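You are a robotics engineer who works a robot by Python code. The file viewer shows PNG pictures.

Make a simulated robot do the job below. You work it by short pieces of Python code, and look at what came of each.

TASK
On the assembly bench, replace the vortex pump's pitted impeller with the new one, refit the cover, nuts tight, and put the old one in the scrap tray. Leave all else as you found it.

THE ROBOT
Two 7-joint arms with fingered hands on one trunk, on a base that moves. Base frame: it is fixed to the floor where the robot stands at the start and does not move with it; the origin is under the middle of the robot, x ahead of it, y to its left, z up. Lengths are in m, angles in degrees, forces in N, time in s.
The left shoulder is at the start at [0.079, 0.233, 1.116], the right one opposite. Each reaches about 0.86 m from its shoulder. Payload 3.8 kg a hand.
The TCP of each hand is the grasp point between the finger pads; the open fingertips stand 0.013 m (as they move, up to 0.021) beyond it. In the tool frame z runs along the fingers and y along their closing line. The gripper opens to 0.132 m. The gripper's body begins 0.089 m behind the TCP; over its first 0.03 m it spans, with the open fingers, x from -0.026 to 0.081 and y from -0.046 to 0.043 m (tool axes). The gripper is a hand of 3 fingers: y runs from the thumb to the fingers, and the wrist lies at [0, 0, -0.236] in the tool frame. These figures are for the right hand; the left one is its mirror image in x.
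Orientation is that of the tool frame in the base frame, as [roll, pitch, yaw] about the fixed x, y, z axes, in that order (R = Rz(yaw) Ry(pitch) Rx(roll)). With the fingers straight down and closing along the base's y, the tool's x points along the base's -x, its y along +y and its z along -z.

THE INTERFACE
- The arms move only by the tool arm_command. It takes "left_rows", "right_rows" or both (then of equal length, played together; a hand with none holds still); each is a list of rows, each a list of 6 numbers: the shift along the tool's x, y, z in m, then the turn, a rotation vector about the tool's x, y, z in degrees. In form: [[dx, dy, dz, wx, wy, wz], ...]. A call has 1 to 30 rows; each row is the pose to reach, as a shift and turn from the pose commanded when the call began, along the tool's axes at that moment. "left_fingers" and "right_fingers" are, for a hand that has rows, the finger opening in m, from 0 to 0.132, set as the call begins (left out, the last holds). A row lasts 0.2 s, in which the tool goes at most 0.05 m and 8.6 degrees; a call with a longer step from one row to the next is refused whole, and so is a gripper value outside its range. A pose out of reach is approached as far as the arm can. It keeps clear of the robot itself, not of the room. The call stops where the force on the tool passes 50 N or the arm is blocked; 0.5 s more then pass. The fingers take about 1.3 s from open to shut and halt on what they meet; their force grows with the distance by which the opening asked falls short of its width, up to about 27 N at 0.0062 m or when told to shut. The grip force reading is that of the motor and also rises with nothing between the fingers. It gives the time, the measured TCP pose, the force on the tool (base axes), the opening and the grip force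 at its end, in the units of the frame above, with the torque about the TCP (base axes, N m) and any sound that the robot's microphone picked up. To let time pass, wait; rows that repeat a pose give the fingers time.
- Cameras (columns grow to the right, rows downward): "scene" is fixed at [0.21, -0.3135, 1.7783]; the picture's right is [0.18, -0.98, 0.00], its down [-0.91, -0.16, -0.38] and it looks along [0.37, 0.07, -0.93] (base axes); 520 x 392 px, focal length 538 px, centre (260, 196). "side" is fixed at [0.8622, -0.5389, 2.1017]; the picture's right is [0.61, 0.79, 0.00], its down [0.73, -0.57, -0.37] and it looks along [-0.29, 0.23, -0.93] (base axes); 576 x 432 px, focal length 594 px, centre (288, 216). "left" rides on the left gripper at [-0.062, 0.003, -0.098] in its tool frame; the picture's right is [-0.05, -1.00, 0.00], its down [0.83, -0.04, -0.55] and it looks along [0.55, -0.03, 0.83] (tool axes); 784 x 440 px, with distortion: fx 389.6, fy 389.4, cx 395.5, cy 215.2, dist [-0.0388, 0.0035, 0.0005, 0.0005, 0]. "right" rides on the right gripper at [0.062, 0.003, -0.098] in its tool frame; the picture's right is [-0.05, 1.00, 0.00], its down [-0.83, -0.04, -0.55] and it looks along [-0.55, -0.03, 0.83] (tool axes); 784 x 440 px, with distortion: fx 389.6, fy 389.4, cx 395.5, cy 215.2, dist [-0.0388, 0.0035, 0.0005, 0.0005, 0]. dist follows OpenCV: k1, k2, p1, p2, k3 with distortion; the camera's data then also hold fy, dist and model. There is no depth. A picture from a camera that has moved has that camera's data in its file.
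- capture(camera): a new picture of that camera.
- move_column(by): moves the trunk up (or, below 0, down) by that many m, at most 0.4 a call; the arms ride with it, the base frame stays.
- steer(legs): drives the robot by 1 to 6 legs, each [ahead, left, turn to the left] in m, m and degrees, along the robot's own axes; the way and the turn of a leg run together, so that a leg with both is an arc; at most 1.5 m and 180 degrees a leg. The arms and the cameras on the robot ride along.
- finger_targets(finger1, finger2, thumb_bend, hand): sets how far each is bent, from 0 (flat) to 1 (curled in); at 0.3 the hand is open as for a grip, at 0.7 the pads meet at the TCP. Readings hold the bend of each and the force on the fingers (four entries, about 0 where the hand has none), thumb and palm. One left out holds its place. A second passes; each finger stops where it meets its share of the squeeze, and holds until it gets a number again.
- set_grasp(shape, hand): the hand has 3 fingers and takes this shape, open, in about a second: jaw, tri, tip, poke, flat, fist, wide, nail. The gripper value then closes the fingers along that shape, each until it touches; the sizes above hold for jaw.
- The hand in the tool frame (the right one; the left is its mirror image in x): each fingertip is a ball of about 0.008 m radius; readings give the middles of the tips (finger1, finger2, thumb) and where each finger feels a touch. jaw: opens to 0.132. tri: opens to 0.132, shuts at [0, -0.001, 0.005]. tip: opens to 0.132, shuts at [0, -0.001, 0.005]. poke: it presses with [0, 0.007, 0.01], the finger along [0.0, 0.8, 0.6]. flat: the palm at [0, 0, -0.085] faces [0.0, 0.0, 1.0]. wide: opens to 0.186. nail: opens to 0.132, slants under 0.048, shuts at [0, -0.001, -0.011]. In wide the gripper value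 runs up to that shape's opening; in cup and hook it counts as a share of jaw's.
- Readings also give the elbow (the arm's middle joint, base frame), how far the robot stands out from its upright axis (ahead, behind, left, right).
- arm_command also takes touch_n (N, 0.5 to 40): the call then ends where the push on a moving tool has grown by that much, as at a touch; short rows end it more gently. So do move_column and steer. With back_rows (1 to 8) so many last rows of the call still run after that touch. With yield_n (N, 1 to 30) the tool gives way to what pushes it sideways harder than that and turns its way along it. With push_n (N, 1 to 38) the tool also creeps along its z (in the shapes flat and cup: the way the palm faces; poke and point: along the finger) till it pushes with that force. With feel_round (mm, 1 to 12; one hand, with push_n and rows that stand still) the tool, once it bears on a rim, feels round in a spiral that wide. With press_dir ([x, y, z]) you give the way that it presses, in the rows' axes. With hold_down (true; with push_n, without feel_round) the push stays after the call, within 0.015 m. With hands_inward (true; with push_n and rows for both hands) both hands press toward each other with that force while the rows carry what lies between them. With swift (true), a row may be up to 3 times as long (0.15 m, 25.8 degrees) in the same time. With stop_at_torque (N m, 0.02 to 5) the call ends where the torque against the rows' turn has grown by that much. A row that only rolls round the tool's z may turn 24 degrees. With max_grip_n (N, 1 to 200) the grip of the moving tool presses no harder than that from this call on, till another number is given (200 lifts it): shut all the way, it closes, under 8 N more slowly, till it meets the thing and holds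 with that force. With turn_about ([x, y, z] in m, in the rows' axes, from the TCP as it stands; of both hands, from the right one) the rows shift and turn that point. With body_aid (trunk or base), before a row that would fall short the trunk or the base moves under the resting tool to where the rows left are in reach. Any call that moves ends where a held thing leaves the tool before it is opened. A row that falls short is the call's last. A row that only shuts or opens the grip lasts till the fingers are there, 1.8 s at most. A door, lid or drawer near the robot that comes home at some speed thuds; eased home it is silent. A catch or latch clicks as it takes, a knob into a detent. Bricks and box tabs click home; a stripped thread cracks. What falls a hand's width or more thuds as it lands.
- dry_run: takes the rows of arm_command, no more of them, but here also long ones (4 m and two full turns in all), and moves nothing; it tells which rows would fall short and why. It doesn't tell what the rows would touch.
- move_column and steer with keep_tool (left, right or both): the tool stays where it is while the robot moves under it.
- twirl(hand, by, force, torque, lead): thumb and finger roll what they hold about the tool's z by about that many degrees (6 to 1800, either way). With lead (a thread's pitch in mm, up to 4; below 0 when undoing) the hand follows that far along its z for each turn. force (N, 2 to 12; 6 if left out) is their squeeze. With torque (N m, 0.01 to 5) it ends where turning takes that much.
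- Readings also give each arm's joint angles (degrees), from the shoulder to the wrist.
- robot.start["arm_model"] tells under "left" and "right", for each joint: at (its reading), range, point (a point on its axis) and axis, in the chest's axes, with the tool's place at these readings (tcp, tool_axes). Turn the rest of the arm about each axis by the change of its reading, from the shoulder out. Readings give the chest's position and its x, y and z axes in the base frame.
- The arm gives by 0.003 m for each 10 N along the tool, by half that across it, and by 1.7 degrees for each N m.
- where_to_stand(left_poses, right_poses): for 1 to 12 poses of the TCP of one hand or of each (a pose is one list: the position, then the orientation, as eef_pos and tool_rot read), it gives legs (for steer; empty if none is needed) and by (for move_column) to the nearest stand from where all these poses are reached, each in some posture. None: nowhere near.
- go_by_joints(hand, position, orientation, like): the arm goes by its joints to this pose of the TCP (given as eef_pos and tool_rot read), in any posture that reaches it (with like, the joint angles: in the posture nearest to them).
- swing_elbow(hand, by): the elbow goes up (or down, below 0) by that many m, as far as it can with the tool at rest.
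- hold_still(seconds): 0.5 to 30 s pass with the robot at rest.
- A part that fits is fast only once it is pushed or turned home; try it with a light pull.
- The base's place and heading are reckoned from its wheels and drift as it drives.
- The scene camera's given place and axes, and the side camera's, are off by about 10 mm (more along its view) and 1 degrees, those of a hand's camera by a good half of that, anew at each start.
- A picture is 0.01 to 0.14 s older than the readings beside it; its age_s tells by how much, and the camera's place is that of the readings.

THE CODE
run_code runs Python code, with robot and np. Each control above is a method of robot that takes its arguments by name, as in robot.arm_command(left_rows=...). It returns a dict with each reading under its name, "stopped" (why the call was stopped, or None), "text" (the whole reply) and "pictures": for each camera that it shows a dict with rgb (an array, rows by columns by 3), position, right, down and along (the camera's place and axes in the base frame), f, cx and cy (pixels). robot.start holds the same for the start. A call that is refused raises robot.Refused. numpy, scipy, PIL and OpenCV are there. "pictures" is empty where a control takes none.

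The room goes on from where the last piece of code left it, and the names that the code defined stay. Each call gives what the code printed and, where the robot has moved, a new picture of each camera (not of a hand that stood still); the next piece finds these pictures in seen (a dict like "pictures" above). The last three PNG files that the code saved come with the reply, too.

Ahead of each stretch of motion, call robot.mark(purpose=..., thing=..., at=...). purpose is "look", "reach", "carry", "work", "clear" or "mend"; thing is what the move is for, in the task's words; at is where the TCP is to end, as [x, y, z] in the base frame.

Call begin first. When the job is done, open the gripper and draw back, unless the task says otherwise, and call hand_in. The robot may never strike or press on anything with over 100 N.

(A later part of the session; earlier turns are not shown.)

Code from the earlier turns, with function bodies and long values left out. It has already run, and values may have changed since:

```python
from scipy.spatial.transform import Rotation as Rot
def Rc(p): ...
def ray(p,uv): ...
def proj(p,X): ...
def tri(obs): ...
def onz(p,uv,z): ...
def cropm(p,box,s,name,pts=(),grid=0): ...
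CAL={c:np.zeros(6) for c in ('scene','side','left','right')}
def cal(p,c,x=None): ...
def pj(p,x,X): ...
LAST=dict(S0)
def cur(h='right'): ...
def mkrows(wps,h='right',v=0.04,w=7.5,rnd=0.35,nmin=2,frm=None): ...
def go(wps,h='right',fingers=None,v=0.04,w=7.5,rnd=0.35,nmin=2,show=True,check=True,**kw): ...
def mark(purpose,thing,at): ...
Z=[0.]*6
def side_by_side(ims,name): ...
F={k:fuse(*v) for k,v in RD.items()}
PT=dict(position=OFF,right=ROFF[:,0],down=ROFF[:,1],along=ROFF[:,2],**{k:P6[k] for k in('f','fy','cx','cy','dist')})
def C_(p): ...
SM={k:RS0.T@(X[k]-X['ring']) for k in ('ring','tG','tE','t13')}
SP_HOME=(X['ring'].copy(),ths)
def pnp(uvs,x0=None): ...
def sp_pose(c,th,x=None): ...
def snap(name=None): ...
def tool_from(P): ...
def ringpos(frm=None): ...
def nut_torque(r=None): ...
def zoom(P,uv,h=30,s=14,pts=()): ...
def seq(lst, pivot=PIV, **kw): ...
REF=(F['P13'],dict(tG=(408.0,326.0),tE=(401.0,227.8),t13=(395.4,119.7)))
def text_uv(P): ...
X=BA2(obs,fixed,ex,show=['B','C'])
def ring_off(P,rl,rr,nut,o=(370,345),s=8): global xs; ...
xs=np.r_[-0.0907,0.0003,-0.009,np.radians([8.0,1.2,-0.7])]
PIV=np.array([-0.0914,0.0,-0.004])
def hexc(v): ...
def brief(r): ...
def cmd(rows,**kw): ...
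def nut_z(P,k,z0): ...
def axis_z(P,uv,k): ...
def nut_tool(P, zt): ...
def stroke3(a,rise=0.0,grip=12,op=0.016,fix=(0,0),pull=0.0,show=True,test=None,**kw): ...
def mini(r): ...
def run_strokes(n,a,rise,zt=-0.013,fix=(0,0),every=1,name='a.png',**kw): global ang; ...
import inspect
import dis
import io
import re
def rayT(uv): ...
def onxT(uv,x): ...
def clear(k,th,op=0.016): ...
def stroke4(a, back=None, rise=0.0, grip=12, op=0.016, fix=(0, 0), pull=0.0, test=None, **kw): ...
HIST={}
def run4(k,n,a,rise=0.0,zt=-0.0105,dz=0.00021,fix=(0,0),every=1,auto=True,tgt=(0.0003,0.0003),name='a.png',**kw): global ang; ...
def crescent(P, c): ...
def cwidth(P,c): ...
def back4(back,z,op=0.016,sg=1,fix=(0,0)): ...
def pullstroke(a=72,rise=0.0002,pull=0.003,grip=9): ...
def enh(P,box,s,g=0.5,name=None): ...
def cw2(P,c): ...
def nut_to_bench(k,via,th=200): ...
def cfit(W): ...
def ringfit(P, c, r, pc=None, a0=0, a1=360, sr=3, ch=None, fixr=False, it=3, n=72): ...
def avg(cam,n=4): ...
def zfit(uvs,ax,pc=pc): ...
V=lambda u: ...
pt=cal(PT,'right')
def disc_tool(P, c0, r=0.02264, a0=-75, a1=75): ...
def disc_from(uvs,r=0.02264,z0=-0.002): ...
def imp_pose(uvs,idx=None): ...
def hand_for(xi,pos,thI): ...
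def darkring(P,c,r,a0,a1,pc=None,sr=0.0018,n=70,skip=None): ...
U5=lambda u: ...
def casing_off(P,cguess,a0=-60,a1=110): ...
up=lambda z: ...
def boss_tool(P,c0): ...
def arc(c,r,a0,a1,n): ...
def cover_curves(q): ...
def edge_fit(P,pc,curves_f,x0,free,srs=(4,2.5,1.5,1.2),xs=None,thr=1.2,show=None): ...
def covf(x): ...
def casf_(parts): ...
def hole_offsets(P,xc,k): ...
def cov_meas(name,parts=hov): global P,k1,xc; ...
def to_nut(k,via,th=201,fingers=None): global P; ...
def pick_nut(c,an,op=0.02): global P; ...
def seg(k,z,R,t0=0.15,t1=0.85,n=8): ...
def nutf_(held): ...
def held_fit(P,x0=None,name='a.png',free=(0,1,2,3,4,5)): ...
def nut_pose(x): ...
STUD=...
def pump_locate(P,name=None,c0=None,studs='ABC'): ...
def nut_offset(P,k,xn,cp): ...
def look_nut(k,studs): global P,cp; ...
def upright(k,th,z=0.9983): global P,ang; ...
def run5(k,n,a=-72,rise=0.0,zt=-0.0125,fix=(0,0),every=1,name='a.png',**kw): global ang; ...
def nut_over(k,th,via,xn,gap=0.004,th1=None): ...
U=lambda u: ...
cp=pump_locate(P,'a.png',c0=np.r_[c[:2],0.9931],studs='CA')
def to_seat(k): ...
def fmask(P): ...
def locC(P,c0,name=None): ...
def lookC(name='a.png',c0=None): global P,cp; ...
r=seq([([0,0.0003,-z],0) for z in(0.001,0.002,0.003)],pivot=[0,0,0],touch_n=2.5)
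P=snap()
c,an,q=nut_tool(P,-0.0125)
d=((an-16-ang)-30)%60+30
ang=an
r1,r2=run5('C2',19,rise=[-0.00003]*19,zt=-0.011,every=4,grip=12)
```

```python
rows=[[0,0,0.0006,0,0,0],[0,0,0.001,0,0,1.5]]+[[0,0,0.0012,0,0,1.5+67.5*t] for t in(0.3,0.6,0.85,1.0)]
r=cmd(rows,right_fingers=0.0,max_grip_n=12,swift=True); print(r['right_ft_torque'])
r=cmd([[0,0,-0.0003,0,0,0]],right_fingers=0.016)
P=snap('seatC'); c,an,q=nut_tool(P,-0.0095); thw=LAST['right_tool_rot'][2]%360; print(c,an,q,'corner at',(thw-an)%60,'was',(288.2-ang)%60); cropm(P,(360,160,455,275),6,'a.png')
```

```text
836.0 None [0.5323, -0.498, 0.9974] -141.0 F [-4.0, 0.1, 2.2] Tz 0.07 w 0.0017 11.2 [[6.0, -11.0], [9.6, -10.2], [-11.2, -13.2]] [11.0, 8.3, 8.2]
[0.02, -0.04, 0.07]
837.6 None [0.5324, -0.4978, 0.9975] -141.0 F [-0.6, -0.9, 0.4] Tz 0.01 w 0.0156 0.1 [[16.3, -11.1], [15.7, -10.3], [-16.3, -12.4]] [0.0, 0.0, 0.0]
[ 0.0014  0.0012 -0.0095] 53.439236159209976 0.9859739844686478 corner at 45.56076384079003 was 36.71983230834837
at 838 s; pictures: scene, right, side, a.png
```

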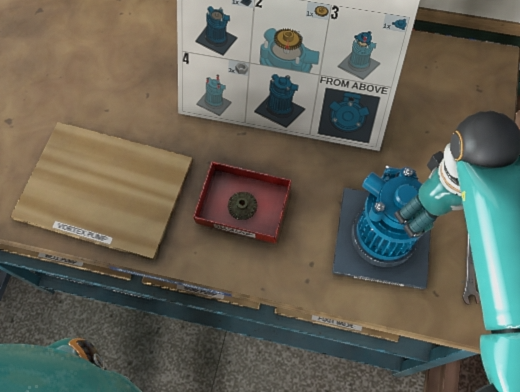

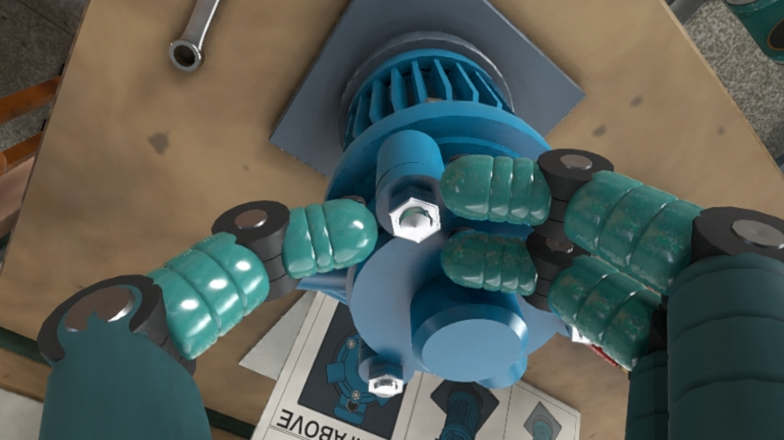

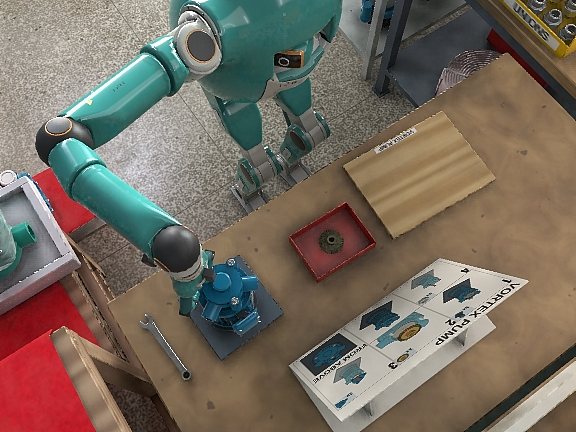

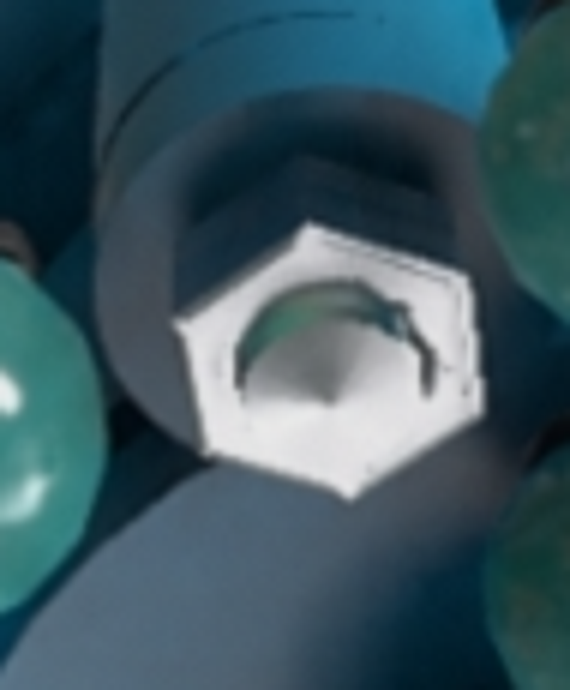

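```python
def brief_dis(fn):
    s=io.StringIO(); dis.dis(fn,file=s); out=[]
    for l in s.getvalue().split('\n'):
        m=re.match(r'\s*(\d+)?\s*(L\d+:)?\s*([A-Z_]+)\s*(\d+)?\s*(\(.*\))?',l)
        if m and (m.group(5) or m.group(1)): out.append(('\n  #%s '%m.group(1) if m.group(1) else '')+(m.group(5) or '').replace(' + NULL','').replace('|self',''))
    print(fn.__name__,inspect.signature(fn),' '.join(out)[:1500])
for fn in(pnp,text_uv,ring_off,sp_pose,ringpos,nut_torque): brief_dis(fn)
print(SM,xs if not callable(xs) else None,PIV,SP_HOME)
side_by_side([cropm(F[k],(0,0,784,440),0.7,None) for k in('P3b','P5')],'a.png')
side_by_side([cropm(F[k],(0,0,784,440),0.7,None) for k in('P9','P10')],'b.png')
side_by_side([cropm(F[k],(0,0,784,440),0.7,None) for k in('P20','P24')],'c.png')
```

```text
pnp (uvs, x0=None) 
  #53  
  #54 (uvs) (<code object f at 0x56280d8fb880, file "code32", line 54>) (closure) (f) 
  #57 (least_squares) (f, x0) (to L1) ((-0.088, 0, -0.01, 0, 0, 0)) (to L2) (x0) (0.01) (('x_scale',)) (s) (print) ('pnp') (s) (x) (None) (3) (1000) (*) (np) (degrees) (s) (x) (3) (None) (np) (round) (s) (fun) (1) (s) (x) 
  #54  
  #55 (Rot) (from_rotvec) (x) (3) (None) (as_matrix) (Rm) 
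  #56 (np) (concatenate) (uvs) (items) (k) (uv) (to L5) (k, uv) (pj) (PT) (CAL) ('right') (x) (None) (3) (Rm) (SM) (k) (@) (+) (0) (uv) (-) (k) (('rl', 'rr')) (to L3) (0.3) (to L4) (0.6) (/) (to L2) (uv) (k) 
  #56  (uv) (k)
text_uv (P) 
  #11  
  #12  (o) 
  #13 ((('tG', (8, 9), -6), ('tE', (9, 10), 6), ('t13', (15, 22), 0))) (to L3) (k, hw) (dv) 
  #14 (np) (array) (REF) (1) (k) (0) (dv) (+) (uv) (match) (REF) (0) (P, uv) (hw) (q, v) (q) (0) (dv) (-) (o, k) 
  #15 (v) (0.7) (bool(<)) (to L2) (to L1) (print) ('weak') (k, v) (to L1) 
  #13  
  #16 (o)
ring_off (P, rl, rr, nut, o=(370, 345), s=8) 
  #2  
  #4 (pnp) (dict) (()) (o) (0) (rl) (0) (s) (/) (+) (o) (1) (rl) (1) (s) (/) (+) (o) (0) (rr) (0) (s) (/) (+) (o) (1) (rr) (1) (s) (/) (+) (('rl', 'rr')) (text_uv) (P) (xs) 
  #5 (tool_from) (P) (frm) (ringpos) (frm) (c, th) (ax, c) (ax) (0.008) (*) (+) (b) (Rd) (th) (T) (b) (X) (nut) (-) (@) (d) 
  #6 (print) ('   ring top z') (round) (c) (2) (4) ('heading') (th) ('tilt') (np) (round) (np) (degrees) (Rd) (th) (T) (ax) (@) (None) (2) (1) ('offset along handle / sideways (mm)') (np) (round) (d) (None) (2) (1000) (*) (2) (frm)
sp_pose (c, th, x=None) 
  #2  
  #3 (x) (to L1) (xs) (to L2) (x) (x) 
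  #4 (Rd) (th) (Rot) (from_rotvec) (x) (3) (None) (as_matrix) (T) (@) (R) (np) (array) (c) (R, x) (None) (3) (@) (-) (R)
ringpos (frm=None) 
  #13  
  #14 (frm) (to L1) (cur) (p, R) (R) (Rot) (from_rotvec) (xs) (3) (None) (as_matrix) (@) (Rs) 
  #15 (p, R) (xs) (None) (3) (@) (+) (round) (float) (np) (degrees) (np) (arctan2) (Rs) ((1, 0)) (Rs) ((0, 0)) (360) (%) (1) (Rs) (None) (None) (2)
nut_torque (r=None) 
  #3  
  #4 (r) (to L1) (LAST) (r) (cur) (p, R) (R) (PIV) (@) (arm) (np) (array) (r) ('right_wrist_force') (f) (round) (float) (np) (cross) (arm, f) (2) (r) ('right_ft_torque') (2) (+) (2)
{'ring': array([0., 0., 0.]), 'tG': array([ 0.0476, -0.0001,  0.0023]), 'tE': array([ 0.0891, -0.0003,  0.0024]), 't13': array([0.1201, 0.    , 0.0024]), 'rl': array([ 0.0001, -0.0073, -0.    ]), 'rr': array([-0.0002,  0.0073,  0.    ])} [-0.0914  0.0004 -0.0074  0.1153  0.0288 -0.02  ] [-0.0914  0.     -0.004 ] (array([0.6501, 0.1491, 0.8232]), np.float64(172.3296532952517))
at 838 s; pictures: a.png, b.png, c.png
```

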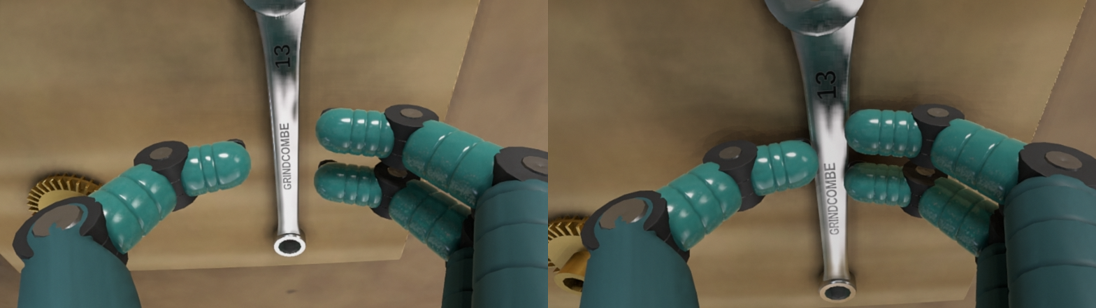

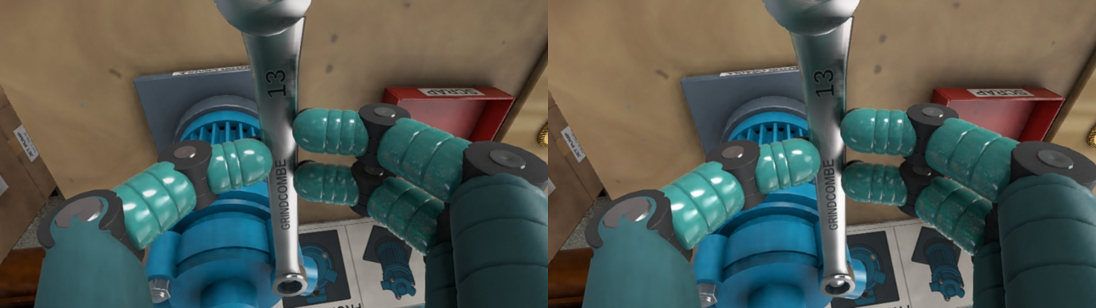

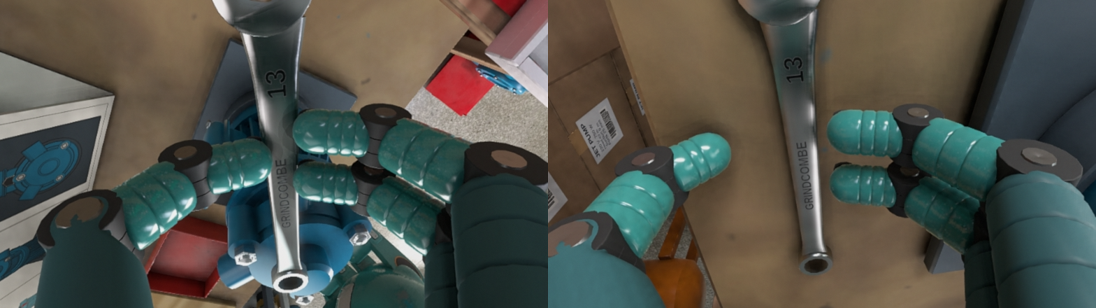

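```python
Q=F['P24']; q=C_(Q)
side_by_side([zoom(Q,(383,380),30,12),zoom(Q,(351,100),30,12)],'a.png')
rg=onz(q,(383.3,378.5),0.8105); t13=onz(q,(351,100),0.8085); d=t13-rg; print(rg,t13,np.linalg.norm(d),np.degrees(np.arctan2(d[1],d[0]))%360)
xs0=np.array([-0.0907,0,-0.009,0,0,0])
for k,ths in(('A',(333,290)),('C',(286,240)),('C',(226,190)),('B',(229,190)),('B',(169,135))):
    ps=[sp_pose(np.r_[STUD[k][:2],1.011],t,xs0) for t in ths]
    wps=[([0.53,-0.60,1.05],200),(ps[0][0]+[0,0,0.04],ps[0][1]),ps[0],ps[1]]
    print(k,ths,np.round(ps[0][0],3),robot.dry_run(right_rows=mkrows(wps,v=0.06,w=12))['text'].split('\n')[0])
S=cal(seen['scene'],'scene'); print('card base right',onz(S,(381,150),0.801),'left',onz(S,(178,113),0.801))
S2=cal(seen['side'],'side'); print('card top right',tri([S,S2],[(419,0),(527,280)]) if False else onz(S2,(341,427),0.801),onz(S2,(290,365),0.801))
```

```text
origin 353 350 scale 12
origin 321 70 scale 12
[ 0.6139 -0.6195  0.8105] [ 0.4945 -0.6218  0.8085] 0.11947392619990578 181.1084602560606
A (333, 290) [ 0.678 -0.502  1.002] every row is in reach
C (286, 240) [ 0.556 -0.585  1.002] every row is in reach
C (226, 190) [ 0.468 -0.563  1.002] every row is in reach
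B (229, 190) [ 0.472 -0.49   1.002] every row is in reach
B (169, 135) [ 0.442 -0.404  1.002] every row is in reach
card base right [ 0.7383 -0.441   0.801 ] left [ 0.7603 -0.014   0.801 ]
card top right [ 0.8979 -0.4275  0.801 ] [ 0.7339 -0.4333  0.801 ]
at 838 s; pictures: scene, side, a.png
```

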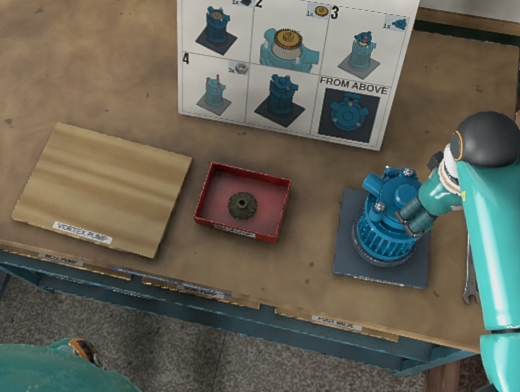

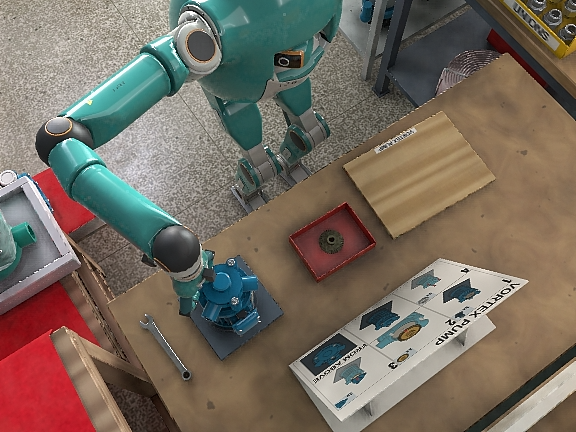

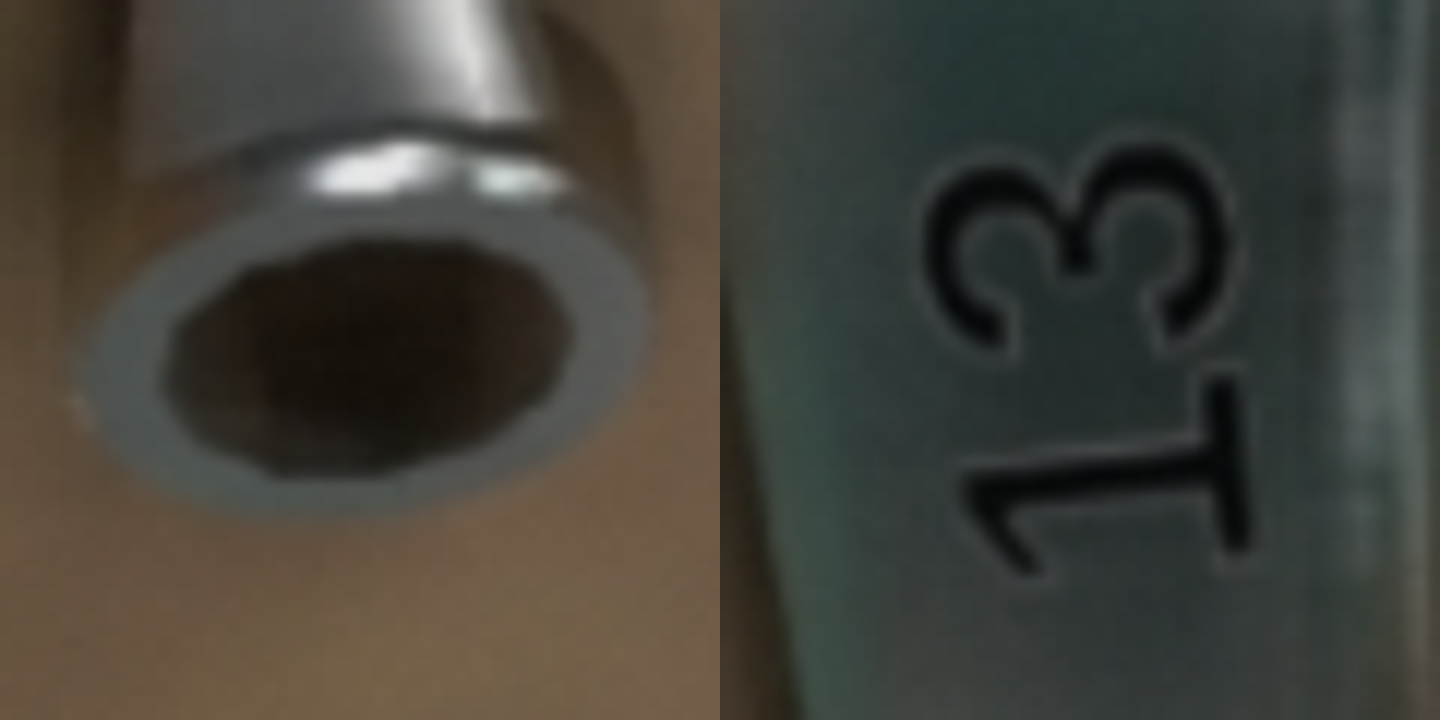

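```python
G=rg[:2]+0.090*np.array([np.cos(np.radians(181.1)),np.sin(np.radians(181.1))])
mark('reach','spanner',[*G,0.797]); p,R=cur()
r=go([([p[0],p[1],1.045],219),([G[0],G[1]+0.005,1.035],198),([*G,0.90],183),([*G,0.818],181.1)],v=0.042,fingers=0.024,rnd=0.4)
P=snap('sp1'); pT,RTl=tool_from(P); print(pT); cropm(P,(300,0,520,440),3,'a.png')
```

```text
t 840.0 stop None | eef_pos=[0.5231, -0.6205, 0.8147] tool_rot=[-179.8, -0.5, -178.6] wrist_force=[0.2, 0.3, -0.8] ft_torque=[0.01, 0.0, -0.01] grip_width=0.0228 grasp_force=0.0
    right joints allow a turn about the tool's z of: [90.0, -250.0]
[ 0.5224 -0.6208  0.8152]
at 840 s; pictures: scene, right, side, a.png
```

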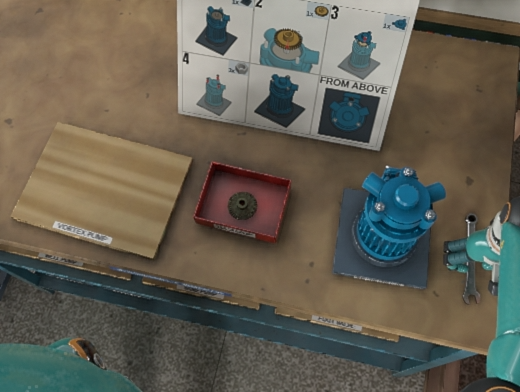

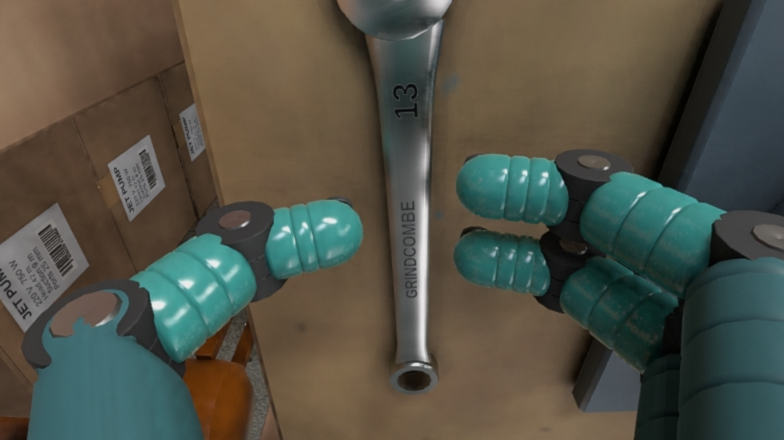

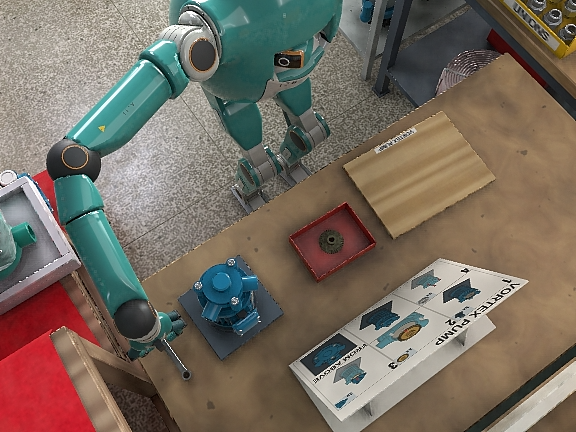

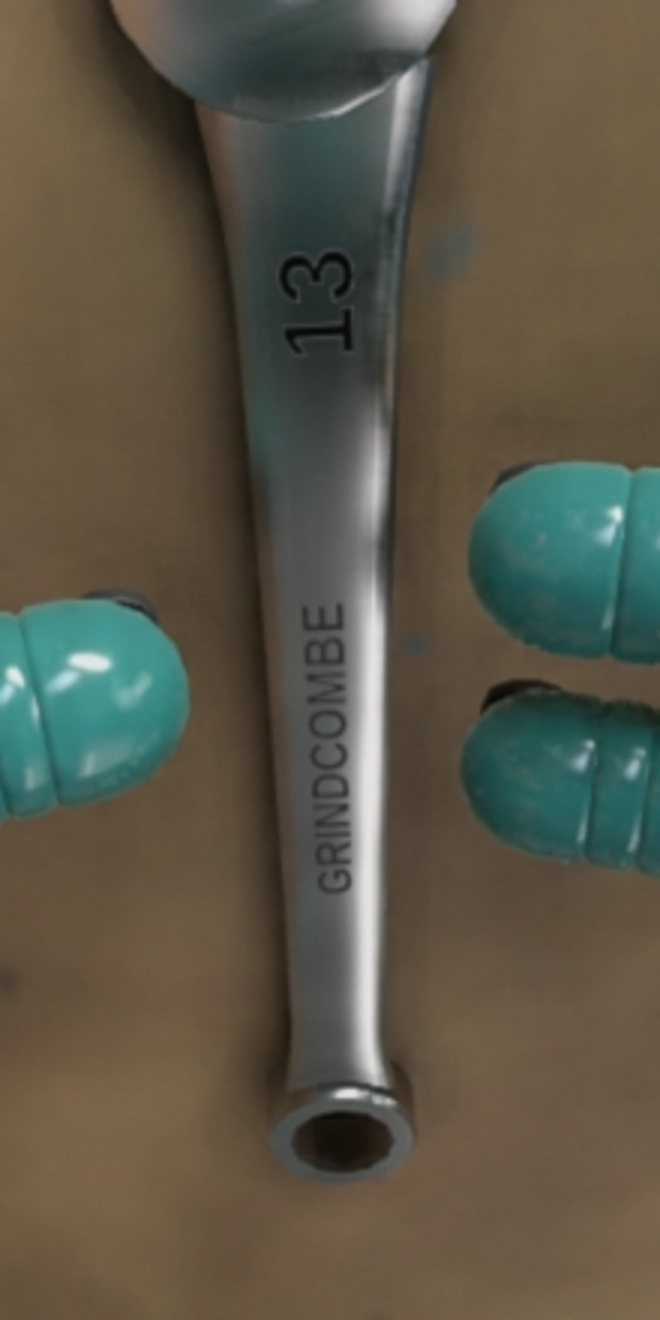

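```python
pc=C_(P); a=RTl.T@(onz(pc,(414.2,380.5),0.8105)-pT); b=RTl.T@(onz(pc,(405.7,100.5),0.8085)-pT); u=(b-a)/np.linalg.norm(b-a); g=a+u*0.0905; w=np.degrees(np.arctan2(u[1],u[0])); print(a,b,np.linalg.norm(b-a),g,w)
dx,dy,dz=g[0],g[1]+0.0005,pT[2]-0.7985
r=cmd([[dx*.7,dy*.7,dz*.45,0,0,w*.5],[dx,dy,dz*.85,0,0,w],[dx,dy,dz,0,0,w]])
r=cmd([Z]*3,push_n=3)
r=cmd([Z]*7,right_fingers=0.0,max_grip_n=8,push_n=3); print(r['right_touch']); Pg=snap('sp2')
mark('carry','spanner',[0.556,-0.585,1.002])
r=cmd([[0,0,-0.004,0,0,0],[0,0,-0.011,0,0,0],[0,0,-0.02,0,0,0]]); print(r['right_touch'])
P=snap('sp3'); side_by_side([cropm(Pg,(330,0,490,440),3,None),cropm(P,(330,0,490,440),3,None)],'a.png'); cropm(P,(370,345,460,440),8,'b.png')
```

```text
[-0.0919  0.0001  0.004 ] [0.0284 0.0007 0.0069] 0.12027716654589446 [-0.0014  0.0005  0.0062] 0.2693591508621499
841.0 None [0.5236, -0.6204, 0.801] -179.2 F [0.5, -0.1, 0.3] Tz -0.02 w 0.0228 0.1 [[20.4, -10.7], [19.9, -10.7], [-21.2, -12.0]] [0.0, 0.1, 0.0]
841.9 None [0.5237, -0.6198, 0.7972] -179.2 F [-0.4, 0.4, 1.4] Tz -0.02 w 0.0228 0.1 [[20.4, -10.7], [19.9, -10.7], [-21.2, -12.0]] [0.1, 1.0, 0.2]
844.3 None [0.525, -0.6203, 0.7965] -179.2 F [0.2, -0.4, 2.1] Tz 0.06 w 0.0108 5.0 [[12.4, -11.2], [12.4, -10.5], [-14.6, -11.6]] [1.8, 2.0, 3.1]
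[[0.0113, 0.0066, -0.007], [-0.0125, 0.0077, -0.0068], [0.0003, -0.0072, -0.0079]]
845.4 None [0.5246, -0.6198, 0.816] -179.2 F [-0.3, -0.1, -0.5] Tz 0.0 w 0.0075 8.0 [[10.3, -10.6], [10.6, -11.5], [-14.4, -12.2]] [2.9, 2.9, 6.6]
[[0.0129, 0.0063, -0.0047], [-0.0144, 0.0058, -0.0036], [-0.0007, -0.0079, -0.0044]]
at 845 s; pictures: scene, right, side, a.png, b.png
```

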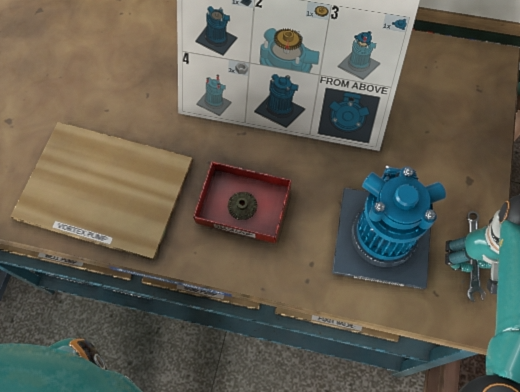

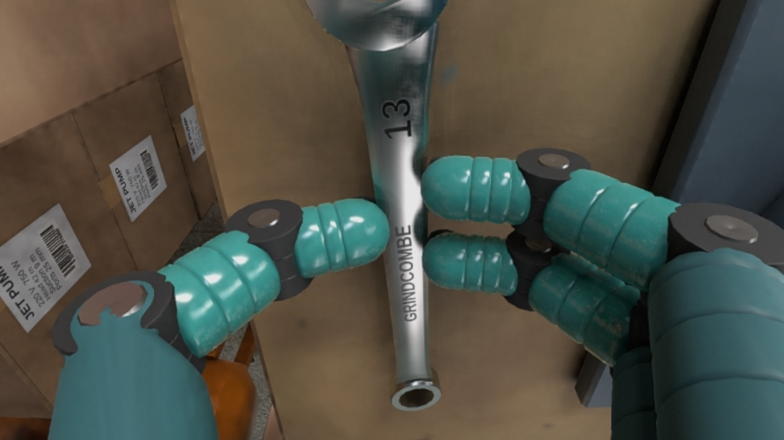

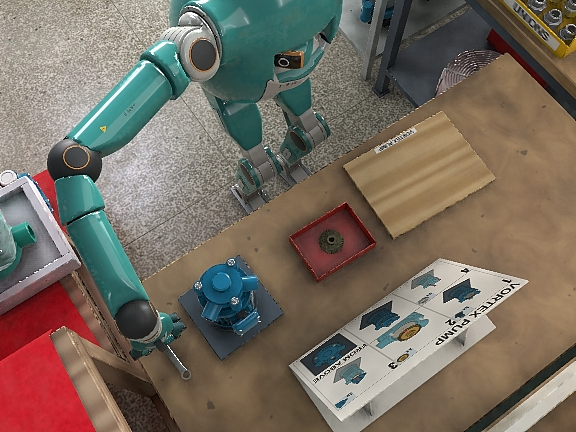

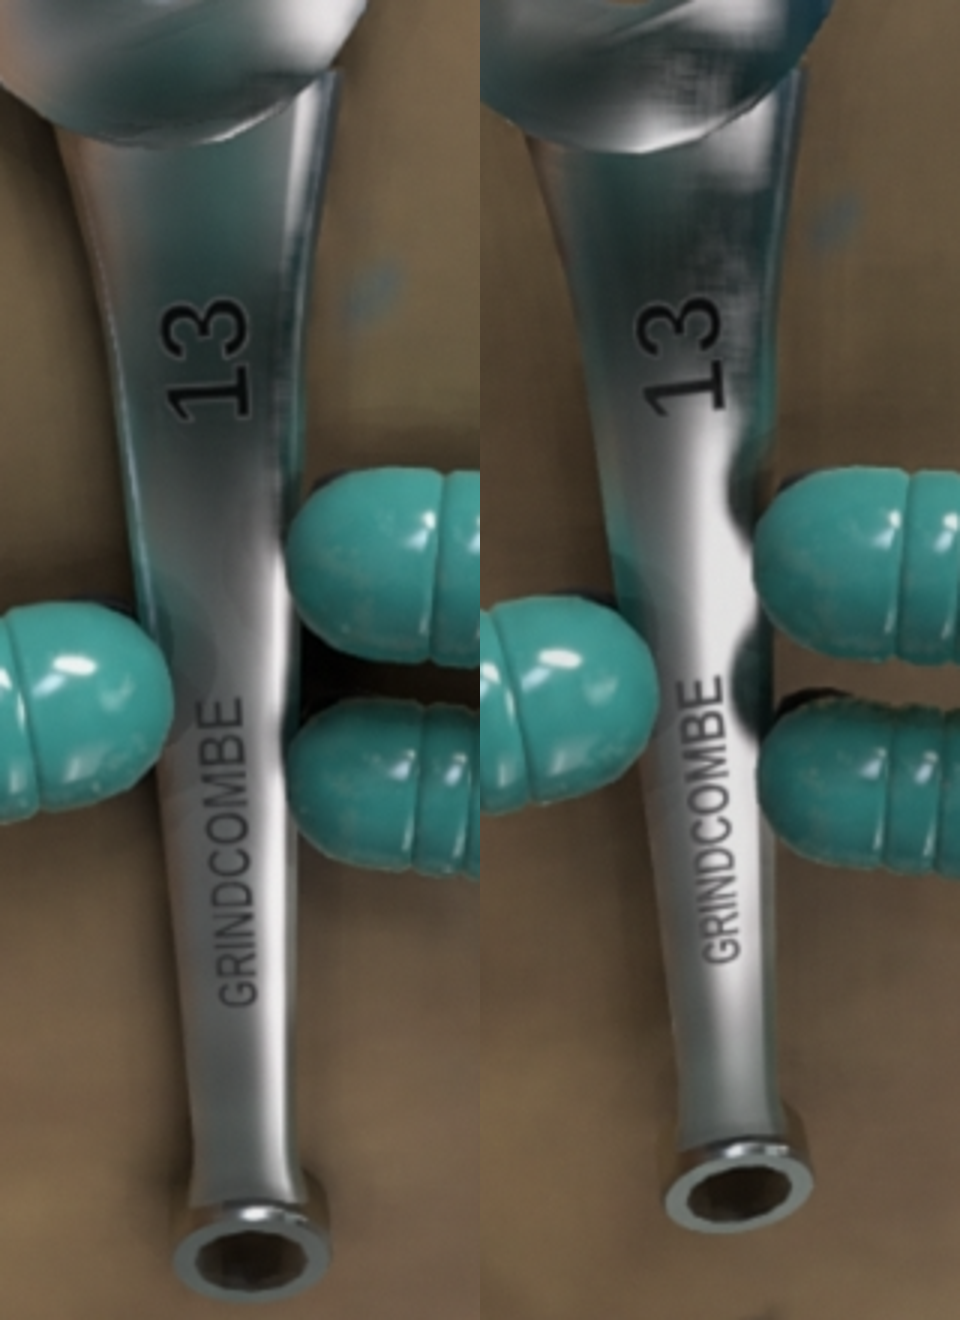

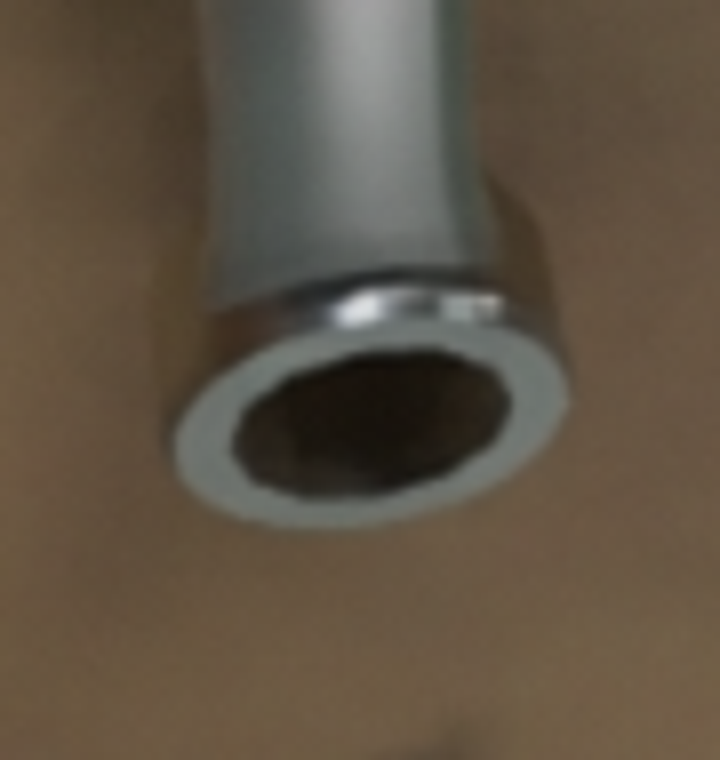

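```python
def sp_fit(P,rl,rr,o=(370,345),s=8):
    global xs
    uv=dict(rl=(o[0]+rl[0]/s,o[1]+rl[1]/s),rr=(o[0]+rr[0]/s,o[1]+rr[1]/s),**text_uv(P)); print({k:np.round(v,1) for k,v in uv.items()}); xs=pnp(uv); return xs
sp_fit(P,(234,445),(511,402)); print(REF[1])
def ringf(x):
    Rm=Rot.from_rotvec(x[3:6]).as_matrix(); cs=[arc([0,0,0],x[6],0,350,30),arc([0,0,0],x[7],80,280,24)]
    return np.vstack([c[0] for c in cs])@Rm.T+x[:3],np.vstack([c[1] for c in cs])@Rm.T
XS4=[1e-3]*3+[1e-1]*3+[1e-3]*2
xr,*st=edge_fit(F['sp1'],pt,ringf,[*a,0,0.008,0,0.0073,0.0103],[0,1,6,7],srs=(3,2,1.5),xs=XS4,thr=0.8,show=((370,345,460,440),8,'b.png')); print(np.round(xr*1000,2),st)
x,*st=edge_fit(P,pt,ringf,np.r_[xs,xr[6:]],[0,1,3],srs=(3,2,1.5),xs=XS4,thr=0.8,show=((370,345,460,440),8,'a.png')); print(np.round(x[:3]*1000,2),np.degrees(x[3:6]),st)
```

```text
{'rl': array([399.2, 400.6]), 'rr': array([433.9, 395.2]), 'tG': array([410.4, 321.2]), 'tE': array([403. , 225.6]), 't13': array([397. , 118.7])}
pnp [-90.6066   0.7171  -4.8073] [ 7.1028  3.2823 -1.2375] [-1.   0.2  0.9 -0.2  0.2 -0.6  0.2  0.1 -0.1  0.2]
{'tG': (408.0, 326.0), 'tE': (401.0, 227.8), 't13': (395.4, 119.7)}
[-91.53  -1.25   3.99   0.     8.     0.     7.35  10.24] [54, 54, 0.25959177267355565]
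[-90.14  -0.5   -4.81] [ 7.529   3.2823 -1.2375] [54, 54, 0.1959638841753978]
at 845 s; pictures: b.png, a.png
```

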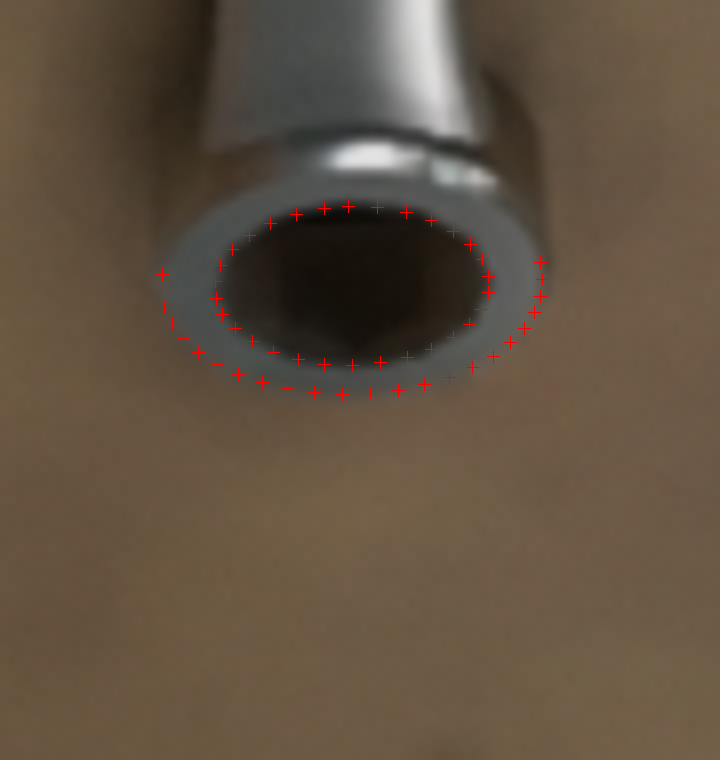

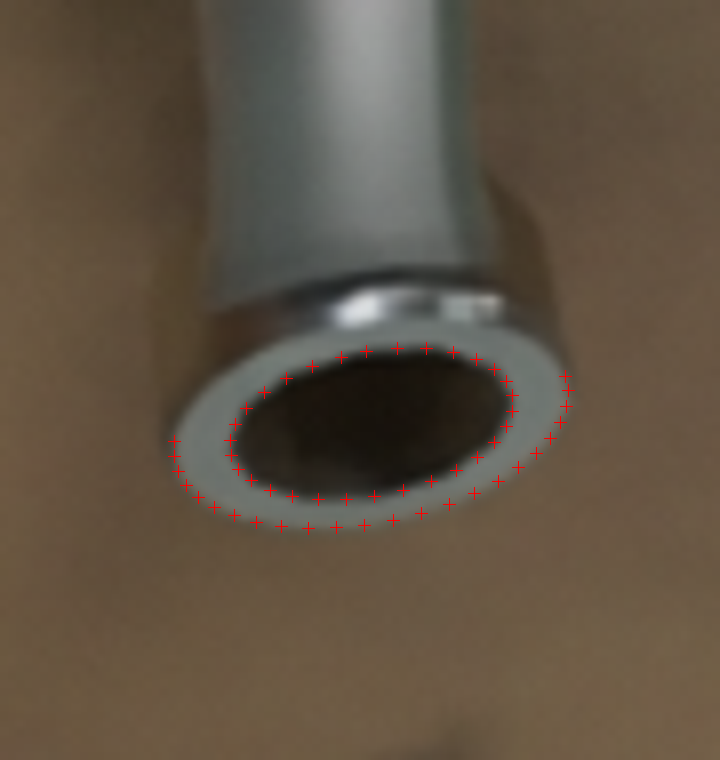

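```python
for uv in[(414.2,380.5),(405.7,100.5),(410,225)]:
    w=onz(pt,uv,0.004); print(uv,np.round(w*1000,2),pj(pt,np.zeros(6),w[None]),pj(PT,CAL['right'],w[None]))
Q=F['sp1']; q=C_(Q); pT1,R1=tool_from(Q); w=onz(q,(414.2,380.5),0.8105); print(R1.T@(w-pT1),pj(q,np.zeros(6),w[None]),pj(pt,np.zeros(6),(R1.T@(w-pT1))[None]))
print(a, ringf(xr)[0][:30].mean(0), pj(pt,np.zeros(6),xr[None,:3]), CAL['right'])
print(pj(pt,np.zeros(6),xs[None,:3]),pj(pt,np.zeros(6),x[None,:3]))
```

```text
(414.2, 380.5) [-91.88   0.11   4.  ] [[417.1695 381.3697]] [[414.2 380.5]]
(405.7, 100.5) [29.29  0.62  4.  ] [[409.1322 101.2044]] [[405.7 100.5]]
(410, 225) [-9.75  0.6   4.  ] [[413.2404 225.6935]] [[410. 225.]]
[-0.0919  0.0001  0.004 ] [[414.2 380.5]] [[417.1695 381.3697]]
[-0.0919  0.0001  0.004 ] [-0.0915 -0.0013  0.004 ] [[413.9958 381.0047]] [-0.0048  0.0001  0.0015 -0.0017  0.0083  0.0017]
[[419.5305 398.837 ]] [[416.5428 398.2849]]
at 845 s; pictures: none, as the robot has not moved
```

```python
for fn in(pj,onz,ray,proj,Rc): brief_dis(fn)
print({k:v for k,v in PT.items() if k!='rgb'}); print({k:v for k,v in pt.items() if k!='rgb'}); print({k:v for k,v in F['sp1'].items() if k!='rgb'})
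```

```text
pj (p, x, X) 
  #9  
  #10 (p) (setdefault) ('_R') (Rc) (p) (R) (np) (atleast_2d) (X) (p) ('position') (-) (R) (@) (Xc) 
  #11 (Xc, x) (None) (3) (-) (Rot) (from_rotvec) (x) (3) (None) (as_matrix) (@) (Xc) 
  #12 (Xc) (None) (None) (0) (Xc) (None) (None) (2) (/) (a, Xc) (None) (None) (1) (Xc) (None) (None) (2) (/) (b, p) (get) ('dist') (np) (zeros) (5) (k, a) (a) (*) (b, b) (*) (+) (r) 
  #13 (1) (k) (0) (r) (*) (+) (k) (1) (r) (*) (r) (*) (+) (m) 
  #14 (a, m) (*) (2) (k) (2) (*) (a) (*) (b) (*) (+) (k) (3) (r) (2) (a) (*) (a) (*) (+) (*) (+) (u, b) (m) (*) (k) (2) (r) (2) (b) (*) (b) (*) (+) (*) (+) (2) (k) (3) (*) (a) (*) (b) (*) (+) (v) 
  #15 (np) (c_) (p) ('f') (u) (*) (p) ('cx') (+) (p) (get) ('fy') (p) ('f') (v) (*) (p) ('cy') (+)
onz (p, uv, z) 
  #23  
  #24 (ray) (p, uv) (o, v) (o, v) (z, o) (2) (-) (*) (v) (2) (/) (+)
ray (p, uv) 
  #11  
  #12 (Kd) (p) (K, d) (cv2) (undistortPoints) (np) (array) (uv) (float) (K, d) ((0, 0)) (n) 
  #13 (Rc) (p) (np) (array) (n) (0) (n) (1) (1.0) (@) (v) (np) (array) (p) ('position') (float) (v) (np) (linalg) (norm) (v) (/)
proj (p, X) 
  #14  
  #15 (Kd) (p) (K, d) (np) (atleast_2d) (X) (X, X) (p) ('position') (-) (Rc) (p) (@) (Xc) 
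  #16 (cv2) (projectPoints) (Xc) (reshape) (-1) (1) (3) (np) (zeros) (3) (np) (zeros) (3) (K, d) (0) (reshape) (-1) (2)
Rc (p) 
  #8  
  #9 (np) (array) (p) ('right') (p) ('down') (p) ('along') (float) (T) (M) 
  #10 (np) (linalg) (svd) (M) (u, s) (vt, u) (vt) (@)
{'position': array([ 0.061 ,  0.0038, -0.096 ]), 'right': array([-0.0523,  0.9986,  0.0017]), 'down': array([-0.8306, -0.0425, -0.5552]), 'along': array([-0.5543, -0.0305,  0.8317]), 'f': 389.6, 'fy': 389.4, 'cx': 395.5, 'cy': 215.2, 'dist': array([-0.0388,  0.0035,  0.0005,  0.0005,  0.    ]), '_R': array([[-0.0523, -0.8306, -0.5543],
       [ 0.9986, -0.0425, -0.0305],
       [ 0.0017, -0.5552,  0.8317]])}
{'position': array([ 0.0603, -0.0011, -0.0948]), 'right': array([-0.0491,  0.9988, -0.0062]), 'down': array([-0.8296, -0.0442, -0.5566]), 'along': array([-0.5562, -0.0222,  0.8308]), 'f': 389.6, 'fy': 389.4, 'cx': 395.5, 'cy': 215.2, 'dist': array([-0.0388,  0.0035,  0.0005,  0.0005,  0.    ]), '_R': array([[-0.0523, -0.8306, -0.5543],
       [ 0.9986, -0.0425, -0.0305],
       [ 0.0017, -0.5552,  0.8317]])}
{'position': array([ 0.4621, -0.6181,  0.9116]), 'right': array([ 0.0295,  0.9996, -0.0052]), 'down': array([ 0.8357, -0.0218,  0.5488]), 'along': array([ 0.5485, -0.0205, -0.8359]), 'f': 389.6, 'cx': 395.5, 'cy': 215.2, 'fy': 389.4, 'dist': array([-0.0388,  0.0035,  0.0005,  0.0005,  0.    ]), 'model': 'radial', 'age_s': 0.023, 'tool': (array([ 0.5231, -0.6205,  0.8147]), array([[-0.9997, -0.0245, -0.0086],
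       [-0.0244,  0.9997, -0.0037],
       [ 0.0087, -0.0035, -1.    ]]))}
at 845 s; pictures: none, as the robot has not moved
```

```python
_cal=cal
def cal(p,c,x=None):
    q=_cal(p,c,x); q.pop('_R',None); return q
pt=cal(PT,'right')
x,*st=edge_fit(P,pt,ringf,np.r_[xs,xr[6:]],[0,1,3],srs=(3,2,1.5),xs=XS4,thr=0.8); print(np.round(x[:3]*1000,2),np.degrees(x[3:6]),st)
c,an,q=nut_tool(F['seatC'],-0.0095); print('C corner',(219.0-an)%60)
for k,kk,th in(('A','A2',203.7),('B','B2',324.3)):
    Q=HIST[kk][-1]['P']; c,an,q=nut_tool(Q,-0.0095); R_=tool_from(Q)[1]; print(k,'corner',(np.degrees(np.arctan2(R_[1,0],R_[0,0]))-an)%60)
NT={k:np.r_[X[k][:2],1.0066] for k in 'ABC'}
pH,RH=sp_pose(NT['C']+[0,0,0.0145],225.6); mark('carry','spanner',pH-[0,0,0.01]); p,R=cur()
r=go([([p[0],p[1],1.0],183),([p[0]-0.01,p[1]+0.005,1.06],190),(pH+[0,0,0.035],RH),(pH,RH)],v=0.025,w=4.0,rnd=0.4); print(r['right_touch'],r['right_finger forces'])
P=snap('sp4'); cropm(P,(370,345,460,440),8,'b.png'); cropm(P,(250,200,570,440),4,'a.png')
```

```text
[-90.9    0.69  -4.81] [ 7.027   3.2823 -1.2375] [54, 54, 0.16593810427185834]
C corner 45.497268022983235
A corner 33.024354690876976
B corner 48.83815597899573
t 850.0 stop None | eef_pos=[0.467, -0.5617, 1.0111] tool_rot=[172.4, 3.4, -135.7] wrist_force=[0.7, -0.4, -1.1] ft_torque=[-0.01, 0.0, -0.01] grip_width=0.0075 grasp_force=7.9
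    right joints allow a turn about the tool's z of: [130.0, -210.0]
[[0.0129, 0.0054, -0.0038], [-0.0148, 0.0058, -0.0039], [-0.0018, -0.0081, -0.004]] [3.5, 3.5, 0.0, 0.0, 8.7, 0.1]
at 850 s; pictures: scene, right, side, b.png, a.png
```

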